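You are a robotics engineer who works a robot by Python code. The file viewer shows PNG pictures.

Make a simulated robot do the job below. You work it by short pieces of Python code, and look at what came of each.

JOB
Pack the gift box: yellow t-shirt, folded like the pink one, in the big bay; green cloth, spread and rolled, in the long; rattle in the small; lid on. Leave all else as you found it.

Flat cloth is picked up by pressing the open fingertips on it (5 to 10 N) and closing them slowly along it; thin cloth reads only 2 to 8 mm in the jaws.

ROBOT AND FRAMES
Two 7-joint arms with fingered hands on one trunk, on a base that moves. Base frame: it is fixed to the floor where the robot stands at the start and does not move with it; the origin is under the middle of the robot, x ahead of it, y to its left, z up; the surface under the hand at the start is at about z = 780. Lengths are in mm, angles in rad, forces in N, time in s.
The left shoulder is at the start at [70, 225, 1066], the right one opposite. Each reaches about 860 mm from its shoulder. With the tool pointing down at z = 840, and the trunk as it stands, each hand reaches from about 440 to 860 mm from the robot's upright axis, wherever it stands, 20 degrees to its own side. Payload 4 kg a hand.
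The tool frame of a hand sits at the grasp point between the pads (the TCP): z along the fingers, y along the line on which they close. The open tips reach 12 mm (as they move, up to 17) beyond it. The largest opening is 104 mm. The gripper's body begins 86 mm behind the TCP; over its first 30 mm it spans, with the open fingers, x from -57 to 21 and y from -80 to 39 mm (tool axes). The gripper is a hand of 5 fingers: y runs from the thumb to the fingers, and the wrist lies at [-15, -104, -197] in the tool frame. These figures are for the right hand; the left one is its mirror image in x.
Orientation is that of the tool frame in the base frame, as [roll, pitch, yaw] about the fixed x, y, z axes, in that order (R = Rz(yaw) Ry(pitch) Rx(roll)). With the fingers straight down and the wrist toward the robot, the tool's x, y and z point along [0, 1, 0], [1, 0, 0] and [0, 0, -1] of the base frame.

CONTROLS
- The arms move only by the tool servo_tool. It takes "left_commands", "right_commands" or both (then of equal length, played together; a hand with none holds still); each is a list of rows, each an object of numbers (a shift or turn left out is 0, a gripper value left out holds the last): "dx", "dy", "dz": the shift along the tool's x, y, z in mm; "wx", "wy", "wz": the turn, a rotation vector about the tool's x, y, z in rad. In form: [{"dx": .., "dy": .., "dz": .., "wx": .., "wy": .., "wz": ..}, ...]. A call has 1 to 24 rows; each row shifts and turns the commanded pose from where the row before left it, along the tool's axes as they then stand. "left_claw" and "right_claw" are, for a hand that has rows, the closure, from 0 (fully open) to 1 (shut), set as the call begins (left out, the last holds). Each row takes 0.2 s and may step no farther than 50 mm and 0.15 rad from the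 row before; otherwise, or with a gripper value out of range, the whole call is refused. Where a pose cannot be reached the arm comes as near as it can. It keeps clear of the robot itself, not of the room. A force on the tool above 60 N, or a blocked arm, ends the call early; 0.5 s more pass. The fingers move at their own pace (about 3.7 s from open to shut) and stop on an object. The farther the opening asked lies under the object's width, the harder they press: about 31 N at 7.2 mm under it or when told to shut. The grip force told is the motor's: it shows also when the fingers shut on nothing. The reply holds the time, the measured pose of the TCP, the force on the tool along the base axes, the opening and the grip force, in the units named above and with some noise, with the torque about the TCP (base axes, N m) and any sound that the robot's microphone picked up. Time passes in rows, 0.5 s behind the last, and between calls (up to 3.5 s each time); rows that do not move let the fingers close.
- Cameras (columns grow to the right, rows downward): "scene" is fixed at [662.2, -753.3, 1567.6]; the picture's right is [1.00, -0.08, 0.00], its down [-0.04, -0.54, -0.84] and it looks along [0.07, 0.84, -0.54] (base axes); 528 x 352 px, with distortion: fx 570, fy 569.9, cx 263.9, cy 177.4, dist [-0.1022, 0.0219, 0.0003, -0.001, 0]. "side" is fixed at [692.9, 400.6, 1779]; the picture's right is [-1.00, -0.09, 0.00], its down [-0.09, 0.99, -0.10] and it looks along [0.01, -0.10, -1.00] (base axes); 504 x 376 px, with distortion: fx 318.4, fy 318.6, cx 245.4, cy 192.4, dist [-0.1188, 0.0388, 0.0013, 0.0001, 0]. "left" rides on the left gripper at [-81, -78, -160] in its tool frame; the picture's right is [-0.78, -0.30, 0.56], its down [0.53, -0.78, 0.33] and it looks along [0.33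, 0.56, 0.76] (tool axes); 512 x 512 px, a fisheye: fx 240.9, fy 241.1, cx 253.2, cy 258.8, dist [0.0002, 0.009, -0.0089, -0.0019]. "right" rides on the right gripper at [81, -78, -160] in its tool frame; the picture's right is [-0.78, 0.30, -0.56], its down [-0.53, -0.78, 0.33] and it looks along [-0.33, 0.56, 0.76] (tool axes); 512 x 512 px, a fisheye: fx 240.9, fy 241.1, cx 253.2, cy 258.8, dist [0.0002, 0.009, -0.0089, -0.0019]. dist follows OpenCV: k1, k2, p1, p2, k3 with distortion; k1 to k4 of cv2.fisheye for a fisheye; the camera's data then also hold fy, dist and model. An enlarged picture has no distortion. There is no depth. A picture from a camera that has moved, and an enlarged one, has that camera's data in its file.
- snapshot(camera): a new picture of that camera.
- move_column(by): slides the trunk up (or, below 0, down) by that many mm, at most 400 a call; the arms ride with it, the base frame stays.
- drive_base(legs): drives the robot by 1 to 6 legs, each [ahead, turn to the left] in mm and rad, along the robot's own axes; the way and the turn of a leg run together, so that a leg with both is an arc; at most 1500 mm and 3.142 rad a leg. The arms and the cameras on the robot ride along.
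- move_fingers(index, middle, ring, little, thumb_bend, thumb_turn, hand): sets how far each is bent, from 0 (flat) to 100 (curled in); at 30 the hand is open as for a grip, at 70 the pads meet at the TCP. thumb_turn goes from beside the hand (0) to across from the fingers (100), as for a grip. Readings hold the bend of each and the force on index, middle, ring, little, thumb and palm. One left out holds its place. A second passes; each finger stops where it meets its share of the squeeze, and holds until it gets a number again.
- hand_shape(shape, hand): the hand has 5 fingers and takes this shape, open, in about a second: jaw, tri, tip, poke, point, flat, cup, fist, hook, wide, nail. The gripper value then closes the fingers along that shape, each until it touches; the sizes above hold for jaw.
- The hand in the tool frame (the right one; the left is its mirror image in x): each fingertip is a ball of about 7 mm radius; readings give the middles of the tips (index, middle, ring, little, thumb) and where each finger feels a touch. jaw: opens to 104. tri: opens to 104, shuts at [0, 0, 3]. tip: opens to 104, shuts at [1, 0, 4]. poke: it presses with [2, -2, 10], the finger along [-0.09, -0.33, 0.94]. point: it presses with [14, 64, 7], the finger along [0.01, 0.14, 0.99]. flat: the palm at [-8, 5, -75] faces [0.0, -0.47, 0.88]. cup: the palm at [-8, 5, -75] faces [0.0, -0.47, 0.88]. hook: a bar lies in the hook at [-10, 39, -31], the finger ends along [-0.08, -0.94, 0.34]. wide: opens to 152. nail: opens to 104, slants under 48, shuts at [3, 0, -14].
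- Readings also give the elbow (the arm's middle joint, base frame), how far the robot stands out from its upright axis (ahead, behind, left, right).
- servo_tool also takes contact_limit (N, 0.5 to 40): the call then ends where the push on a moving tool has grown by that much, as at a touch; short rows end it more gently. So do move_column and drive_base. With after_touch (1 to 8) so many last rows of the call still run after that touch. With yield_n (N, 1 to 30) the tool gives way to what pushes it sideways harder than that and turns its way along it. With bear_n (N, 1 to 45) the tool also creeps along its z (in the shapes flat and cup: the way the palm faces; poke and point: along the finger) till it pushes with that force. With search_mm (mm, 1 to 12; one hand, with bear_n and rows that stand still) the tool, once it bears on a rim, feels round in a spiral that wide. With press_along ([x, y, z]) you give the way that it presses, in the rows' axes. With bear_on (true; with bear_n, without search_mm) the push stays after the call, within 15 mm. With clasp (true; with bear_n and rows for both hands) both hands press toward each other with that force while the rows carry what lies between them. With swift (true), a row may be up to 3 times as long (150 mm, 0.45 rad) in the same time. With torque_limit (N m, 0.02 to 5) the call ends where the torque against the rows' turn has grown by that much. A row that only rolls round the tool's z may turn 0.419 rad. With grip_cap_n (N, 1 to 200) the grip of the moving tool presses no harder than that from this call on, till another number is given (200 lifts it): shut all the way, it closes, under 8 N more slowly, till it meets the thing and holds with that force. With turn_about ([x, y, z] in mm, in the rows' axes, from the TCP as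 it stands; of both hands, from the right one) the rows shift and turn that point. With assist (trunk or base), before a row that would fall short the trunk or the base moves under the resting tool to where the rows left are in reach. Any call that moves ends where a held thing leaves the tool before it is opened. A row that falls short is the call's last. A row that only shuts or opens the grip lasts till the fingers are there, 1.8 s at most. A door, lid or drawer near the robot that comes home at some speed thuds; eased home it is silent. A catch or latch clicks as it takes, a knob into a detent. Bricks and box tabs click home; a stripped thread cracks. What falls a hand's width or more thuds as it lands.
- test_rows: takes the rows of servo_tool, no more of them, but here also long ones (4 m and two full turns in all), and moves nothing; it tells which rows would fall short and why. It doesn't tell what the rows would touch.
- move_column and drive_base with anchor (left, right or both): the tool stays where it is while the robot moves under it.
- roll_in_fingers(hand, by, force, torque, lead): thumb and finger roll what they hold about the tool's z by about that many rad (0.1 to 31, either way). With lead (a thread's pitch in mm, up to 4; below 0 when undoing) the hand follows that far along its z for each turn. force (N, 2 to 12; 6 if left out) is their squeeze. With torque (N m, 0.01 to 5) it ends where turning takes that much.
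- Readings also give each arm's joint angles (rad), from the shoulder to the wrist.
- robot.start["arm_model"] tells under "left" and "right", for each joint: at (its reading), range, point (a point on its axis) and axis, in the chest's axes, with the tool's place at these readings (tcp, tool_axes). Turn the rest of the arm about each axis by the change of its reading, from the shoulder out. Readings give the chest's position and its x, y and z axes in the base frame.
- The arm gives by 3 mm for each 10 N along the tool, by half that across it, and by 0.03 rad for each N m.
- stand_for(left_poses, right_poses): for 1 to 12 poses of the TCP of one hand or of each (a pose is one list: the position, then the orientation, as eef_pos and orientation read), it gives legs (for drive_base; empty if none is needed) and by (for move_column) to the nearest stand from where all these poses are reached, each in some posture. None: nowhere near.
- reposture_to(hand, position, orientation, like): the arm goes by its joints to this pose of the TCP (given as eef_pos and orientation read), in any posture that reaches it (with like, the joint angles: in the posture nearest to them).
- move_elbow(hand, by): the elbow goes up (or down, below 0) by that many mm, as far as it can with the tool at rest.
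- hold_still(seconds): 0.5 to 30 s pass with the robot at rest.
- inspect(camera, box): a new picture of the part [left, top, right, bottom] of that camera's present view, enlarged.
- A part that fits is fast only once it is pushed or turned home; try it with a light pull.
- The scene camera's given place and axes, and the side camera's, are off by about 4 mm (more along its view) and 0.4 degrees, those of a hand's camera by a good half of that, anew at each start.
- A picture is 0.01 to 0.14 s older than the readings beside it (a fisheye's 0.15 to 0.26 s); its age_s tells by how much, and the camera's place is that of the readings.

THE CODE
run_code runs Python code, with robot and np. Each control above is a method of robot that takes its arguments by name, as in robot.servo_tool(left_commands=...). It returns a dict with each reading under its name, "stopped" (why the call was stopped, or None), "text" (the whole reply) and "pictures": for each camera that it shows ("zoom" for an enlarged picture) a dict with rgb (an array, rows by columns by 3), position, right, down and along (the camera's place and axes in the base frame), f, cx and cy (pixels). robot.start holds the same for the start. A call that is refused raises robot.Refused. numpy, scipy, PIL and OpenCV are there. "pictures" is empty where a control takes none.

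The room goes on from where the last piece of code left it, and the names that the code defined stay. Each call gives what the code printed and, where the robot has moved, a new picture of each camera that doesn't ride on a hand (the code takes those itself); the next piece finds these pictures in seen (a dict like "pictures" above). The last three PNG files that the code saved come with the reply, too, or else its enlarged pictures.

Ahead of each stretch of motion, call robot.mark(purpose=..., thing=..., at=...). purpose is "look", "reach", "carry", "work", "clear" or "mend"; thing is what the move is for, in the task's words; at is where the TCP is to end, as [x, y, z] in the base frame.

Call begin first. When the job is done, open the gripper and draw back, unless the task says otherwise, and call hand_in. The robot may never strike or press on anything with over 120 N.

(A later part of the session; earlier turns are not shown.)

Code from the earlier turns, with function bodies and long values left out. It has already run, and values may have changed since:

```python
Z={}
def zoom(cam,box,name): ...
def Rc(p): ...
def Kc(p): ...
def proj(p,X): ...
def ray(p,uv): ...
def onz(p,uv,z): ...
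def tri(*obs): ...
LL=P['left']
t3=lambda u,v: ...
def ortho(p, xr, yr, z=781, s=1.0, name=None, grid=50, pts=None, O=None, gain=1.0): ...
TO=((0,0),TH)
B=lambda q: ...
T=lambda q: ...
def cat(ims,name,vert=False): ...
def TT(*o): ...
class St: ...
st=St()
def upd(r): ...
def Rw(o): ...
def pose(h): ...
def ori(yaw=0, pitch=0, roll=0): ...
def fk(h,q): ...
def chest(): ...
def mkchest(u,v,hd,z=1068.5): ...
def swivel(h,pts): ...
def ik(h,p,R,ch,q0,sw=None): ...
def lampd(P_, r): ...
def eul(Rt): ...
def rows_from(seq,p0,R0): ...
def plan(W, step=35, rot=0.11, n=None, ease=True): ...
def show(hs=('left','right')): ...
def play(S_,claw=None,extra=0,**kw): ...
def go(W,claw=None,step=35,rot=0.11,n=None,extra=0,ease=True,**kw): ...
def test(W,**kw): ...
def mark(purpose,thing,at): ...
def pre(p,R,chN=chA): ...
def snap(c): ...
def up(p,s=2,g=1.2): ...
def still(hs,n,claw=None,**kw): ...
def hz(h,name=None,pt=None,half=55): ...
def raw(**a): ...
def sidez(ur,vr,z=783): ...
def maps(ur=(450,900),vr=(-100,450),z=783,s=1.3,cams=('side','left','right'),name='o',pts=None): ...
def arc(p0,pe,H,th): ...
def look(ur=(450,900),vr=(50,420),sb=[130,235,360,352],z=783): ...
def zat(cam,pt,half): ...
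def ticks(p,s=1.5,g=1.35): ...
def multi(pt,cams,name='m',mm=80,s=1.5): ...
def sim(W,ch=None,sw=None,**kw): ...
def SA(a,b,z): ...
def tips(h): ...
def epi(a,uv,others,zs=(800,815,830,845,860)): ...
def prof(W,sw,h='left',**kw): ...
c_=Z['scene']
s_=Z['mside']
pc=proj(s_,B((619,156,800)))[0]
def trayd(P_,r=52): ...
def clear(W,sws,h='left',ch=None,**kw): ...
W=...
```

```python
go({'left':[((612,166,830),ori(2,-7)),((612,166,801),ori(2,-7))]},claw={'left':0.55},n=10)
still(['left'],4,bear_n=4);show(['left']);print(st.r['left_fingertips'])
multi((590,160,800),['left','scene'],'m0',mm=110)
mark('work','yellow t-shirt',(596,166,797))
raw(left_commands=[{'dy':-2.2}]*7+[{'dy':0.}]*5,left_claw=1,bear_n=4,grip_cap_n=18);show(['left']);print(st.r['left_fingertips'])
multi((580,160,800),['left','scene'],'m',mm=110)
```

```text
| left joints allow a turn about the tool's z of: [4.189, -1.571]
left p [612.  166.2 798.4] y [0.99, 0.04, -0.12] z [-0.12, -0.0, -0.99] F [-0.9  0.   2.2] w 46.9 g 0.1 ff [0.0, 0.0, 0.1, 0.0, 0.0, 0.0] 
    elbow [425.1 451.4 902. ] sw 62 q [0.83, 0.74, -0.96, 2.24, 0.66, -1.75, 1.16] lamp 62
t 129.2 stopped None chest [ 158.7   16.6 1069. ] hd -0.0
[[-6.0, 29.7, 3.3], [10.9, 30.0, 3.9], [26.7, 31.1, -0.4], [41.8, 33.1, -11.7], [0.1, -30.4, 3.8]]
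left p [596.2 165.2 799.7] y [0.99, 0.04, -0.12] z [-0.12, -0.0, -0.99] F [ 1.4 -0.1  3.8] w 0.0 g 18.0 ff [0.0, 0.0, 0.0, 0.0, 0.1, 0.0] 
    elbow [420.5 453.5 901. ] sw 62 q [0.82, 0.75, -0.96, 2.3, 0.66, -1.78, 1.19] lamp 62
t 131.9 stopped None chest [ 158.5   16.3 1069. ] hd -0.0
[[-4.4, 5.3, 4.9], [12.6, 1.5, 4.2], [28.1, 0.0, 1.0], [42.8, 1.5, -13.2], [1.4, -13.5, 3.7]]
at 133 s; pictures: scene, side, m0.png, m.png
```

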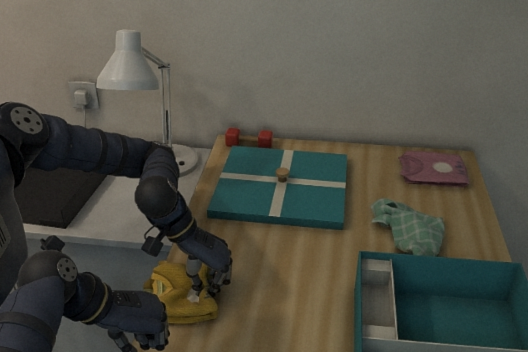

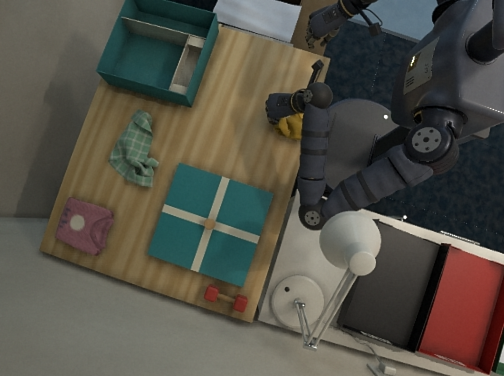

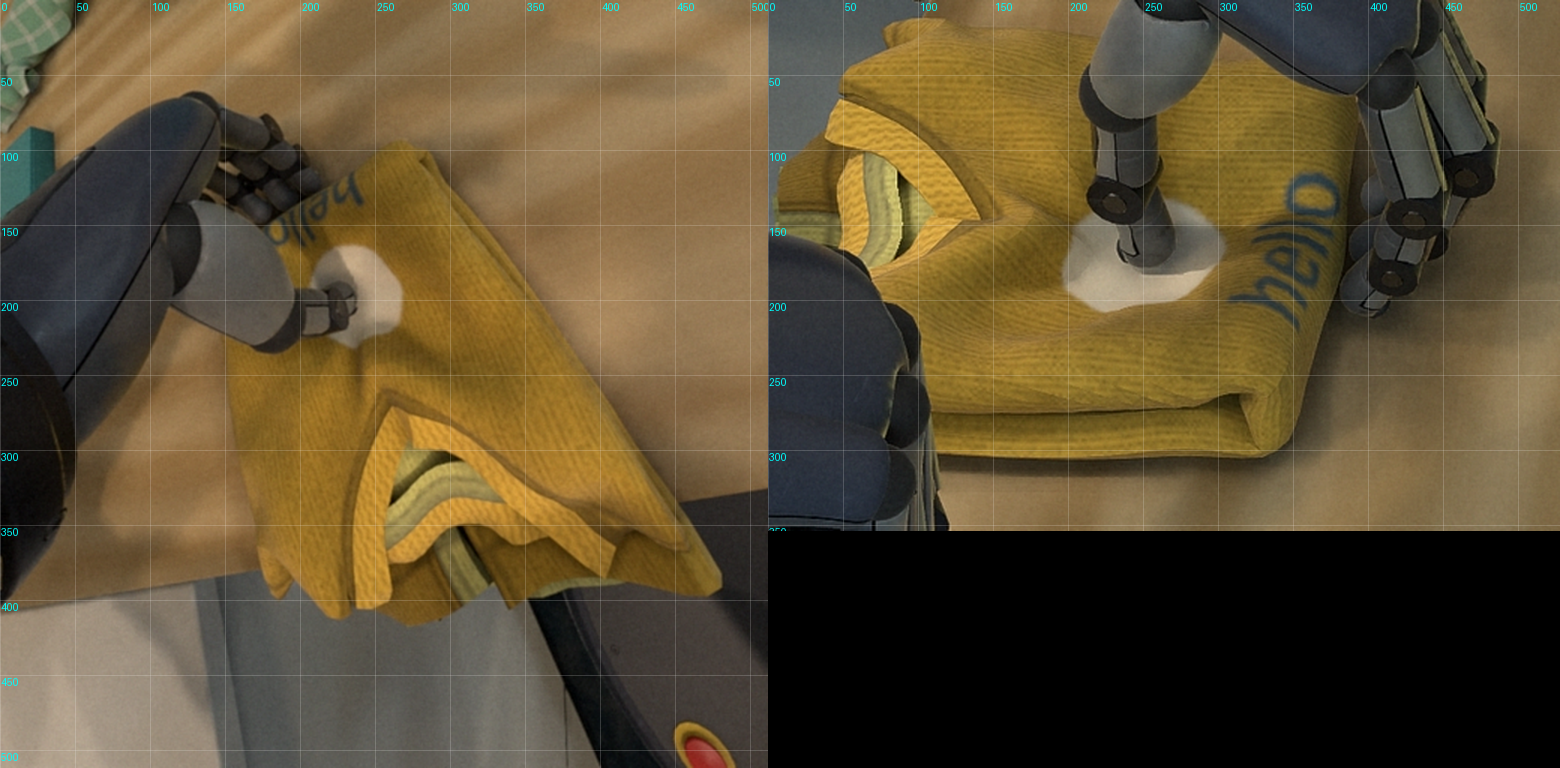

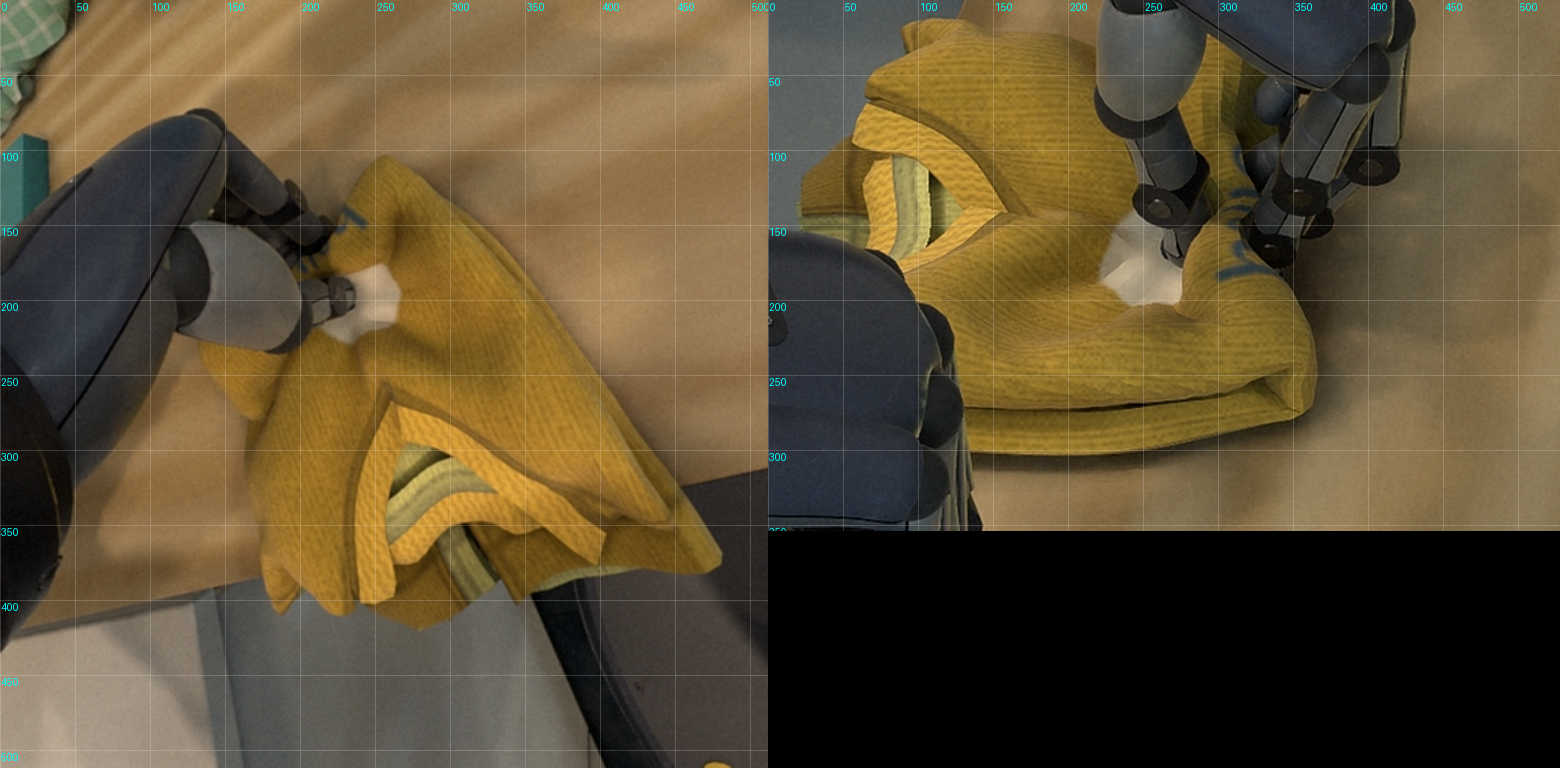

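```python
a=ortho(LL,(100,1200),(-500,800),z=0,s=0.6,O=TO,gain=3.5,grid=100)
rr=snap('right');b=ortho(rr,(100,1200),(-500,800),z=0,s=0.6,O=TO,gain=3.0,grid=100)
cat([a,b],'o')
for pt in [(1108,135,800),(958,135,935)]:
  for ch in [mkchest(320,17,0),mkchest(335,17,0)]:
    q,e,pts,s=ik('left',pt,ori(0,10),ch,np.array(st.r['left_joint angles']),60);print(pt,ch[0],np.round(q,2).tolist(),e,pts[3])
```

```text
(1108, 135, 800) [ 320.    17.  1068.5] [1.21, 0.22, -1.06, 0.89, 0.55, -0.97, 0.68] 0.0018365363105875114 [698.1 297.8 960.1]
(1108, 135, 800) [ 335.    17.  1068.5] [1.18, 0.27, -1.06, 1.0, 0.53, -1.02, 0.73] 0.0014706525122461624 [707.1 312.3 951.8]
(958, 135, 935) [ 320.    17.  1068.5] [1.22, 0.5, -0.95, 1.74, 0.61, -1.57, 0.9] 0.0004356612078832108 [672.8 386.6 974.6]
(958, 135, 935) [ 335.    17.  1068.5] [1.21, 0.52, -0.95, 1.8, 0.61, -1.61, 0.93] 0.0003846228741140385 [684.2 391.5 971.4]
at 136 s; pictures: o.png
```

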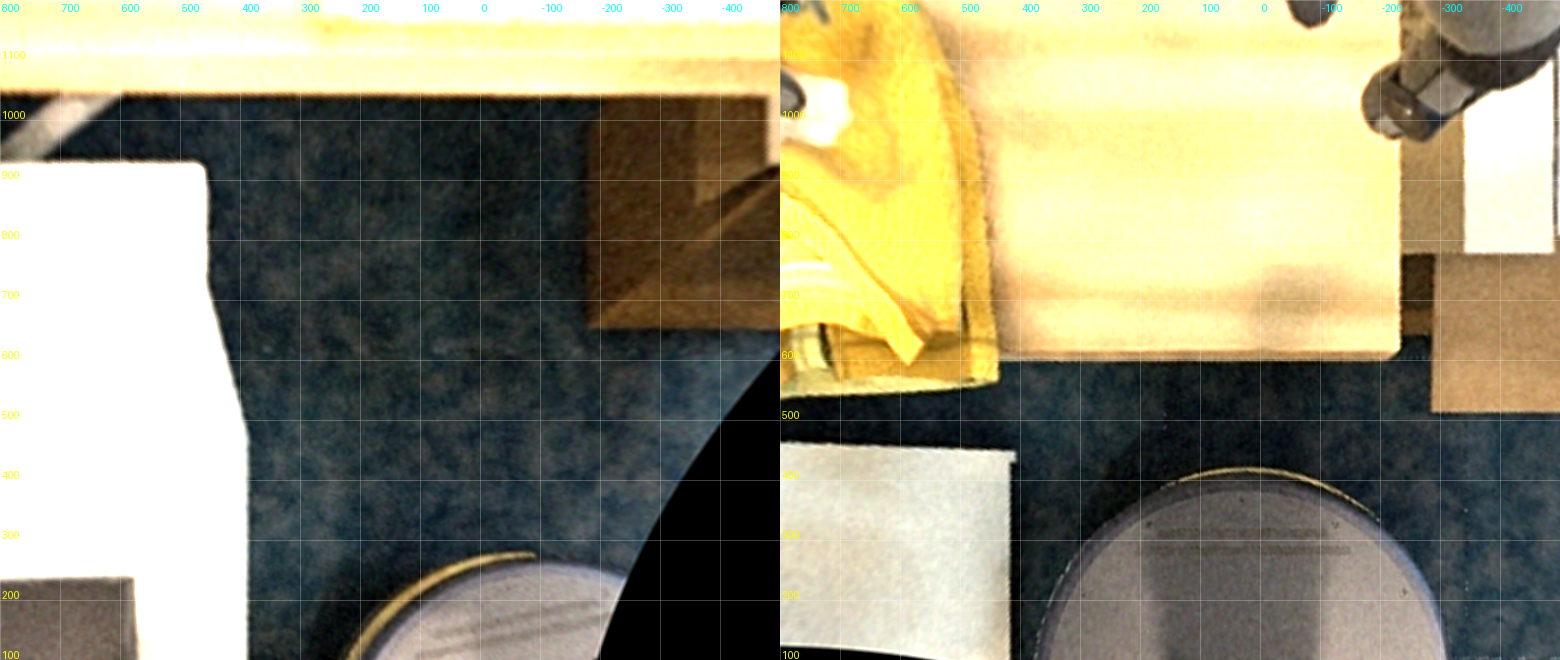

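```python
mark('carry','yellow t-shirt',(1105,135,802))
go({'left':[((600,165,815),ori(2,-8)),((615,160,836),ori(1,-10))]},step=12);show(['left'])
multi((580,160,815),['left','scene'],'m',mm=120);multi((560,160,815),['right'],'m2',mm=120)
```

```text
| left joints allow a turn about the tool's z of: [4.014, -2.269]
left p [615.3 160.2 834.4] y [0.98, 0.01, -0.18] z [-0.18, 0.0, -0.98] F [-0.6  0.3  0. ] w 0.0 g 17.8 ff [0.1, 0.0, 0.1, 0.0, 0.0, 0.1] 
    elbow [449.8 445.3 929. ] sw 63 q [0.97, 0.71, -0.96, 2.2, 0.83, -1.82, 1.16] lamp 50
t 137.8 stopped None chest [ 158.9   16.5 1068.7] hd -0.0
at 138 s; pictures: scene, side, m.png, m2.png
```

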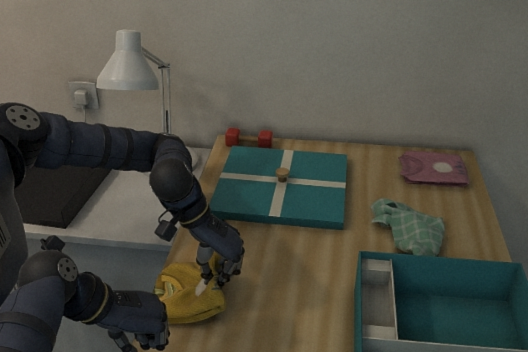

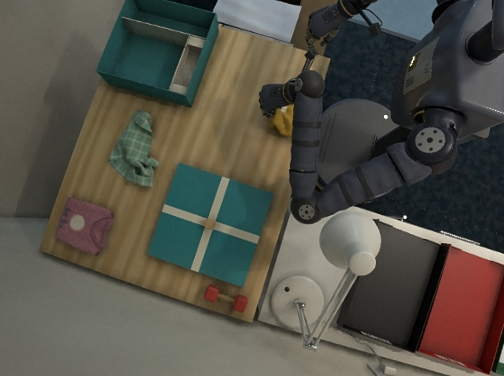

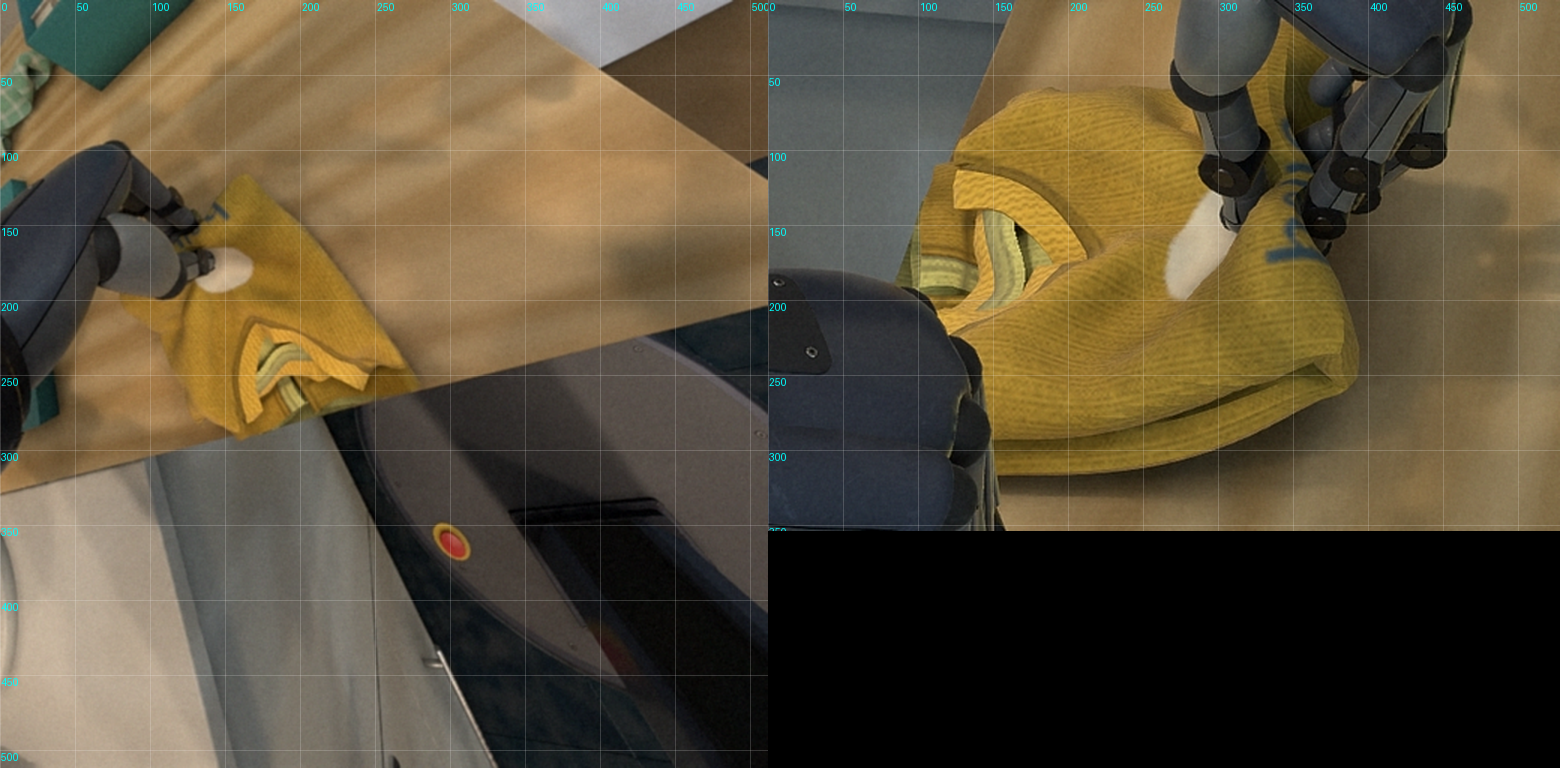

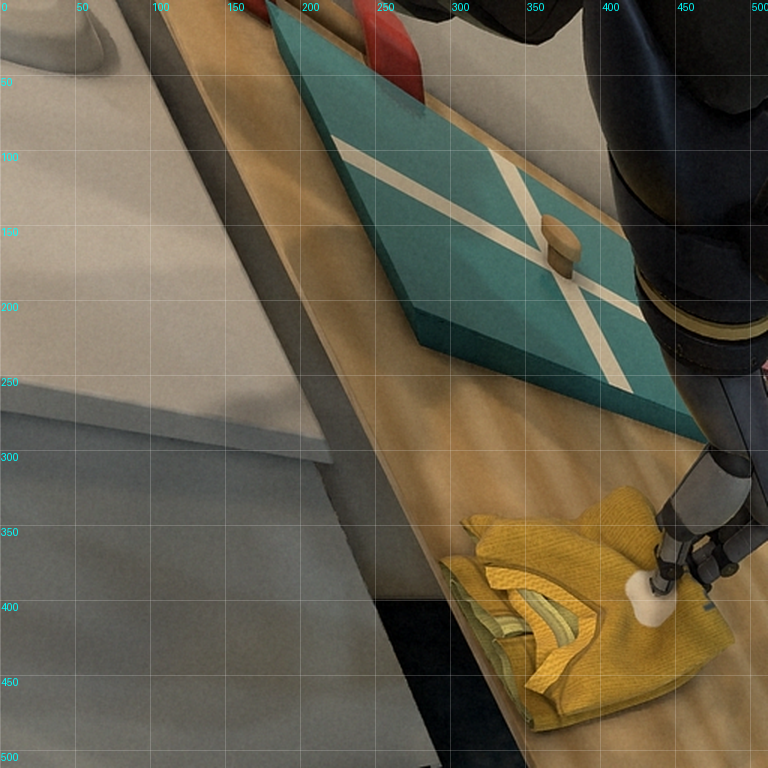

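```python
r=upd(robot.drive_base(legs=[[160,0]]));show();print([l for l in r['text'].split('\n') if 'lean' in l or 'bump' in l or 'stop' in l])
maps((600,1250),(-100,330),s=1.25,cams=('side','left','right'),z=880)
```

```text
left p [777.3 159.7 833.7] y [0.98, 0.02, -0.18] z [-0.18, 0.0, -0.98] F [-0.6  0.4  0.2] w 0.0 g 17.9 ff [0.1, 0.0, 0.0, 0.1, 0.0, 0.0] 
    elbow [610.5 444.4 928. ] sw 63 q [0.97, 0.71, -0.96, 2.2, 0.83, -1.81, 1.16] lamp 101
right p [707.7 -45.5 880.8] y [0.82, 0.58, -0.0] z [-0.0, -0.0, -1.0] F [1.7 0.3 0.3] w 21.9 g 0.1 ff [0.0, 0.0, 0.1, 0.0, 0.0, 0.0] 
    elbow [ 638.1 -428.6 1057. ] sw 87 q [1.53, 0.78, -1.49, 2.44, 1.02, -1.31, 1.1] lamp 553
t 139.7 stopped None chest [ 320.9   14.9 1068.6] hd 0.1
[]
at 140 s; pictures: scene, side, o.png
```

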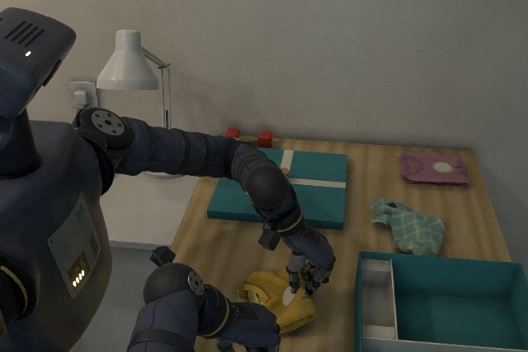

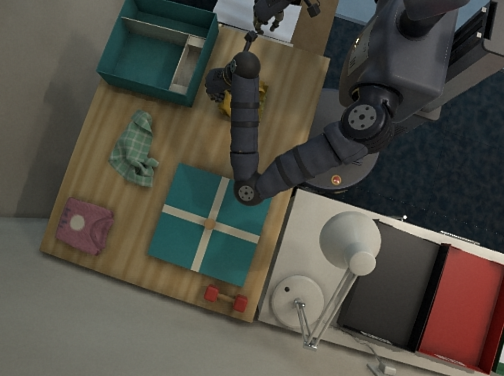

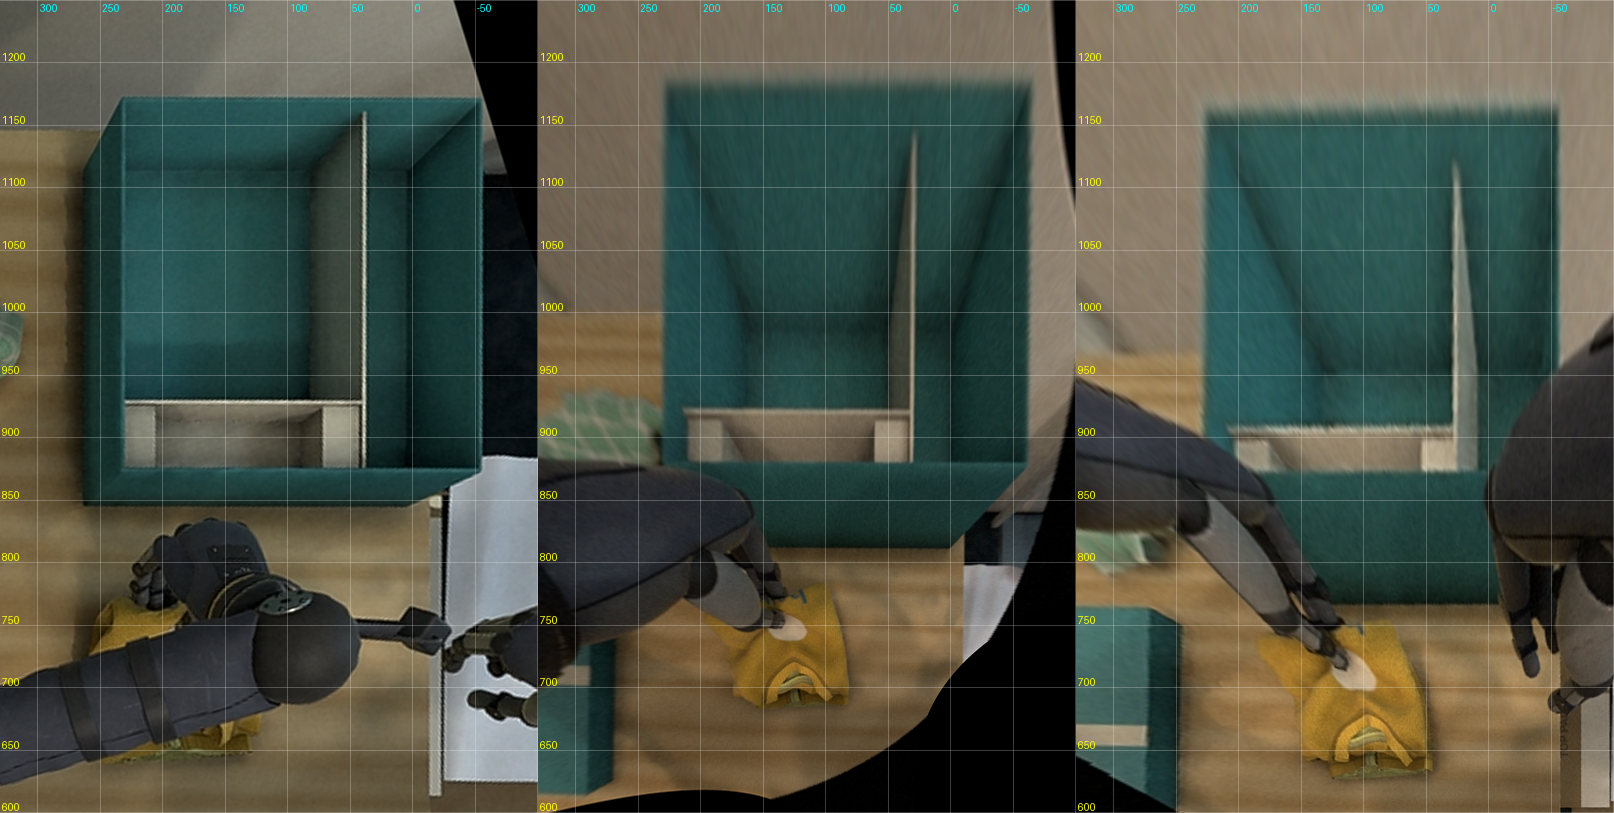

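```python
W={'left':[((795,152,905),ori(0,-10)),((825,138,1000),ori(0,-8)),((890,129,1032),ori(0,-5)),((968,128,1020),ori(0,-3)),((968,128,985),ori(0,-3))]}
res=clear(W,[55,65,75])
if min(r[1] for r in res)>45:
    go(W,step=28);show(['left'])
    multi((965,130,900),['left','scene'],'m',mm=150);multi((965,130,900),['right','side'],'m2',mm=150)
```

```text
sw,lamp,low,-err [(55, 111.0, 75.0, -0.0), (65, 100.0, 116.0, -0.0), (75, 91.0, 161.0, -0.0)] q [1.6, 0.47, -1.23, 1.44, 1.07, -1.56, 0.89]
  | left joints allow a turn about the tool's z of: [1.745, -1.571]
left p [967.  127.9 985.8] y [1.0, -0.0, -0.05] z [-0.05, 0.0, -1.0] F [0.5 0.1 0.5] w 0.0 g 18.0 ff [0.1, 0.1, 0.0, 0.0, 0.1, 0.0] 
    elbow [ 692.2  371.7 1078. ] sw 75 q [1.6, 0.47, -1.23, 1.44, 1.07, -1.56, 0.88] lamp 128
t 143.3 stopped None chest [ 319.9   14.8 1065.5] hd 0.1
at 144 s; pictures: scene, side, m.png, m2.png
```

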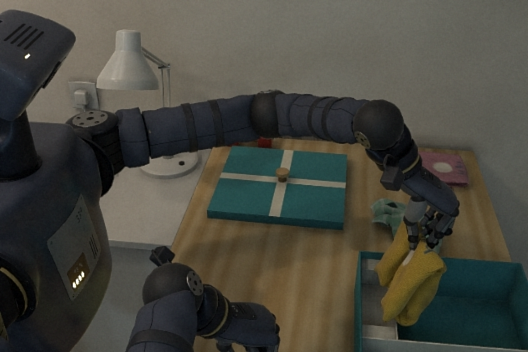

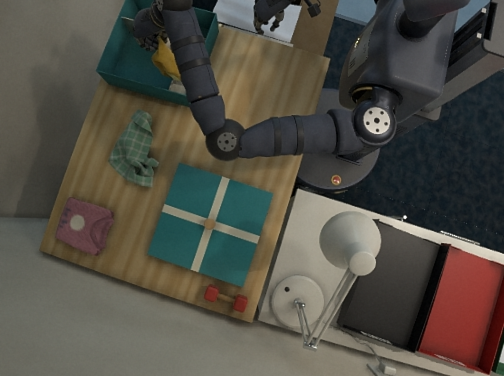

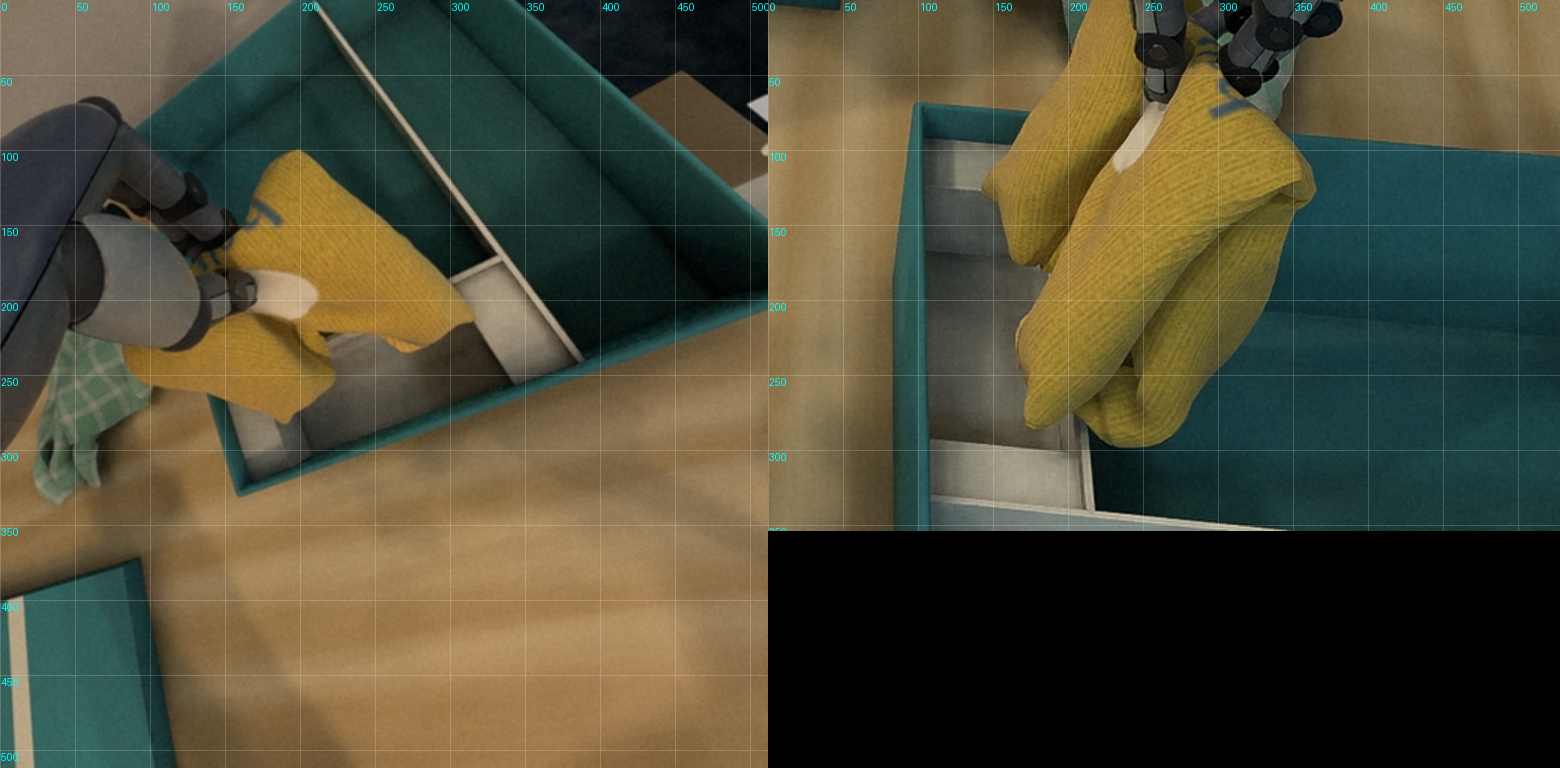

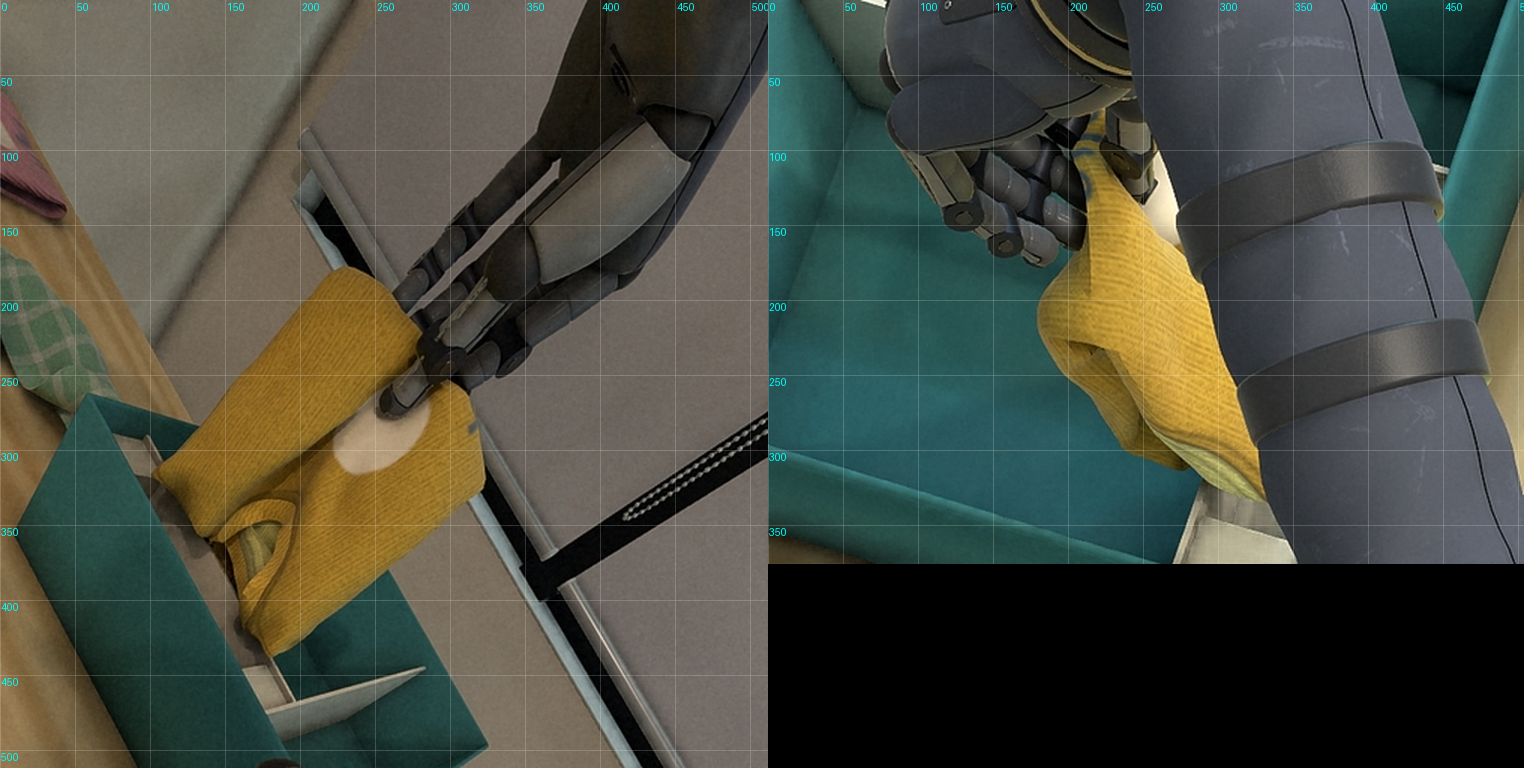

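```python
go({'left':[((1005,128,986),ori(0,-3)),((1022,128,965),ori(0,-3)),((1026,128,930),ori(0,-3))]},step=14);show(['left'])
multi((990,130,860),['left','scene'],'m',mm=150);multi((990,130,860),['side'],'m2',mm=150)
```

```text
| left joints allow a turn about the tool's z of: [1.222, -1.222]
left p [1026.   128.1  930.1] y [1.0, -0.0, -0.05] z [-0.05, 0.0, -1.0] F [-0.2  0.2  0.3] w 0.0 g 18.1 ff [0.1, 0.0, 0.0, 0.0, 0.0, 0.0] 
    elbow [ 703.9  340.5 1053. ] sw 74 q [1.52, 0.36, -1.25, 1.18, 1.0, -1.4, 0.76] lamp 135
t 145.9 stopped None chest [ 320.2   15.  1065.6] hd 0.1
at 147 s; pictures: scene, side, m.png, m2.png
```

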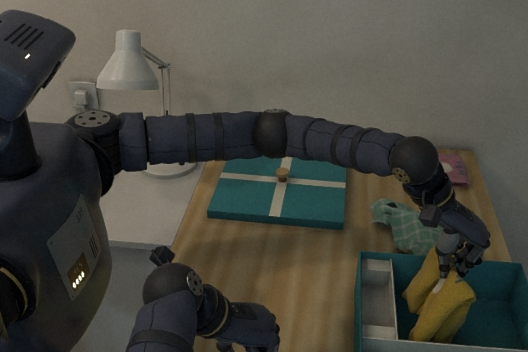

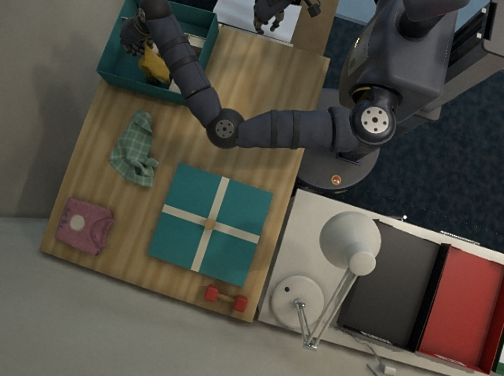

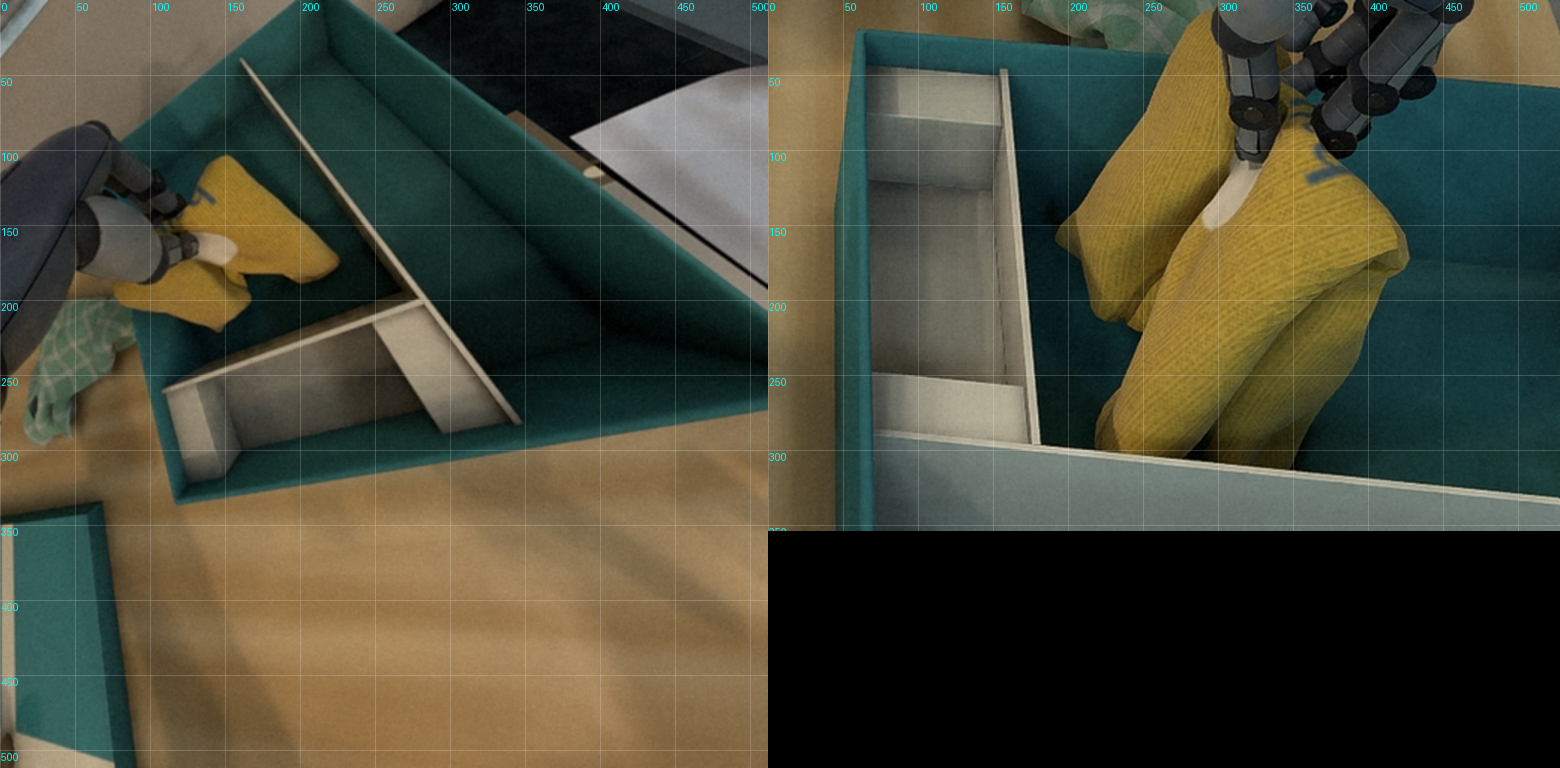

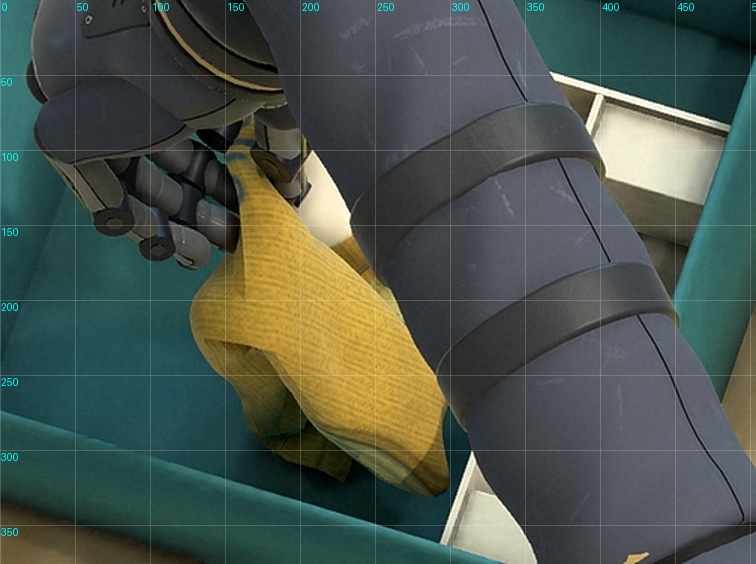

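```python
go({'left':[((1002,128,925),ori(0,-6)),((998,128,912),ori(0,-8)),((1030,128,892),ori(0,-8)),((1075,128,855),ori(0,-4)),((1098,128,828),ori(0,2))]},step=14);show(['left'])
multi((1040,130,820),['left','scene'],'m',mm=150);multi((1040,130,820),['side'],'m2',mm=150)
```

```text
| left joints allow a turn about the tool's z of: [0.698, -0.698]
left p [1098.   128.3  828.5] y [1.0, 0.0, 0.03] z [0.03, 0.0, -1.0] F [0.2 0.6 1.3] w 0.0 g 18.2 ff [0.0, 0.1, 0.0, 0.0, 0.0, 0.0] 
    elbow [ 711.9  288.  1012. ] sw 73 q [1.39, 0.2, -1.29, 0.78, 0.87, -1.05, 0.65] lamp 141
t 150.4 stopped None chest [ 319.9   14.8 1069. ] hd 0.1
at 151 s; pictures: scene, side, m.png, m2.png
```

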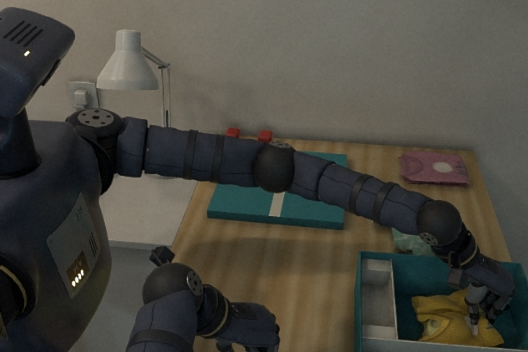

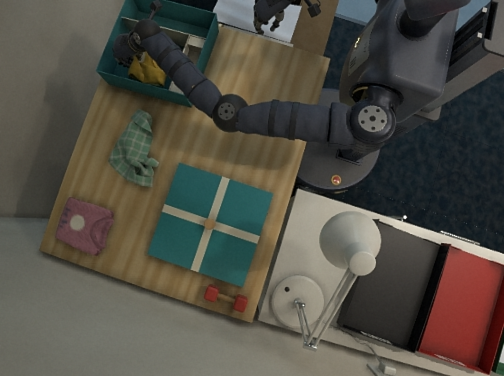

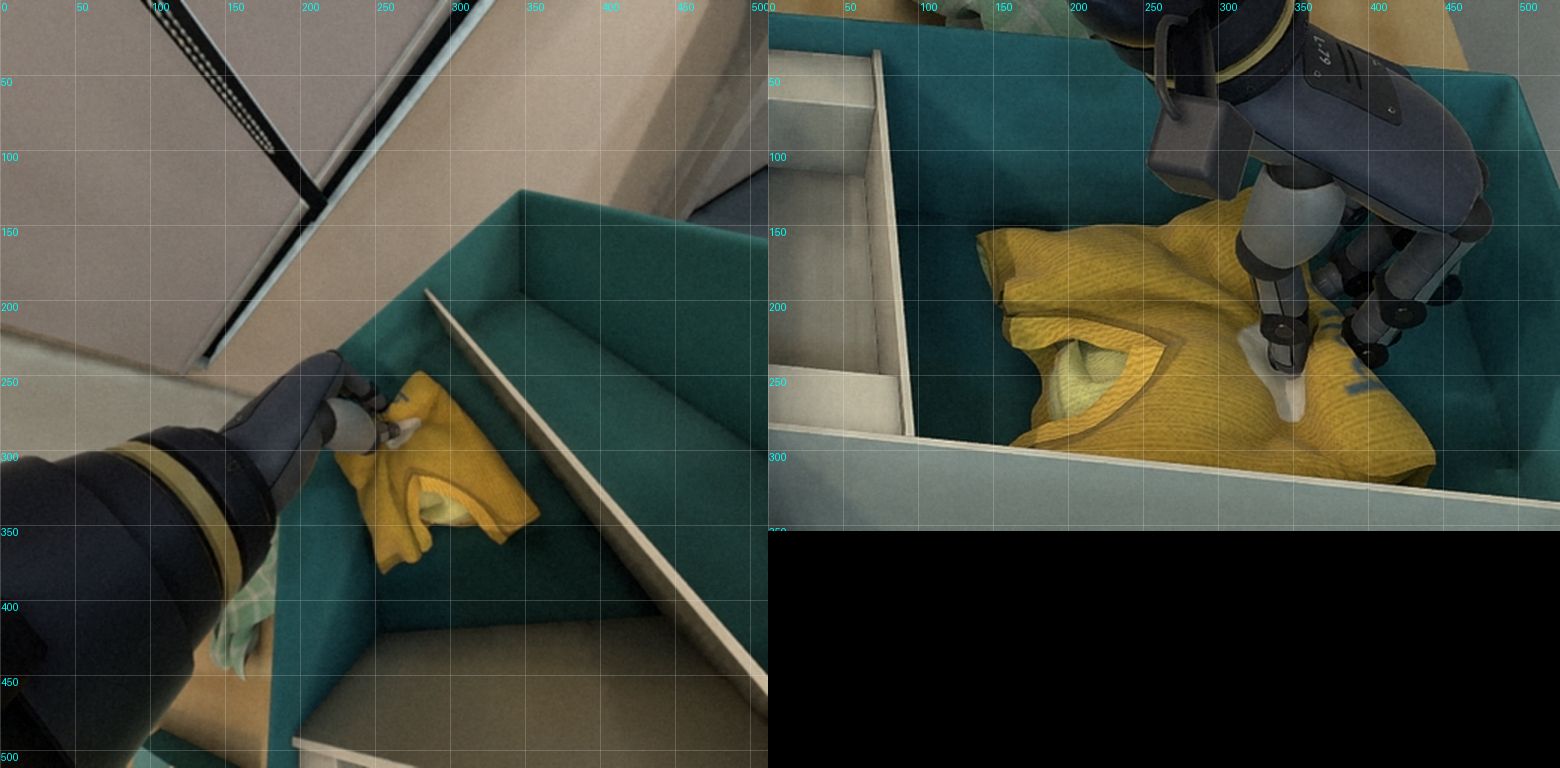

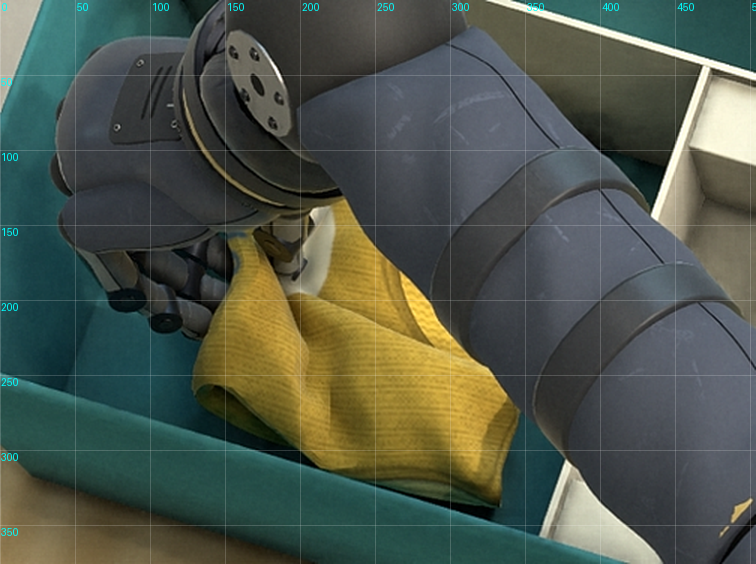

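```python
go({'left':[((1100,128,807),ori(0,0))]},step=8)
mark('clear','yellow t-shirt',(1060,160,915))
go({'left':[((1099,128,808),ori(0,0))]},n=6,claw={'left':0.62})
go({'left':[((1098,128,845),ori(0,2)),((1075,150,915),ori(0,2))]},step=22);show(['left'])
multi((1050,130,800),['left','scene'],'m',mm=125);multi((1050,130,800),['side'],'m2',mm=150)
```

```text
| left joints allow a turn about the tool's z of: [0.524, -0.524]
  | left joints allow a turn about the tool's z of: [0.524, -0.524]
  | left joints allow a turn about the tool's z of: [1.047, -1.047]
left p [1074.8  150.7  914.2] y [1.0, 0.0, 0.03] z [0.03, -0.0, -1.0] F [ 1.9 -1.3  0. ] w 39.7 g 0.0 ff [0.1, 0.0, 0.1, 0.0, 0.0, 0.0] 
    elbow [ 707.   330.9 1047. ] sw 73 q [1.49, 0.34, -1.26, 1.0, 0.94, -1.22, 0.67] lamp 136
t 156.9 stopped None chest [ 320.    15.  1068.2] hd 0.1
at 157 s; pictures: scene, side, m.png, m2.png
```

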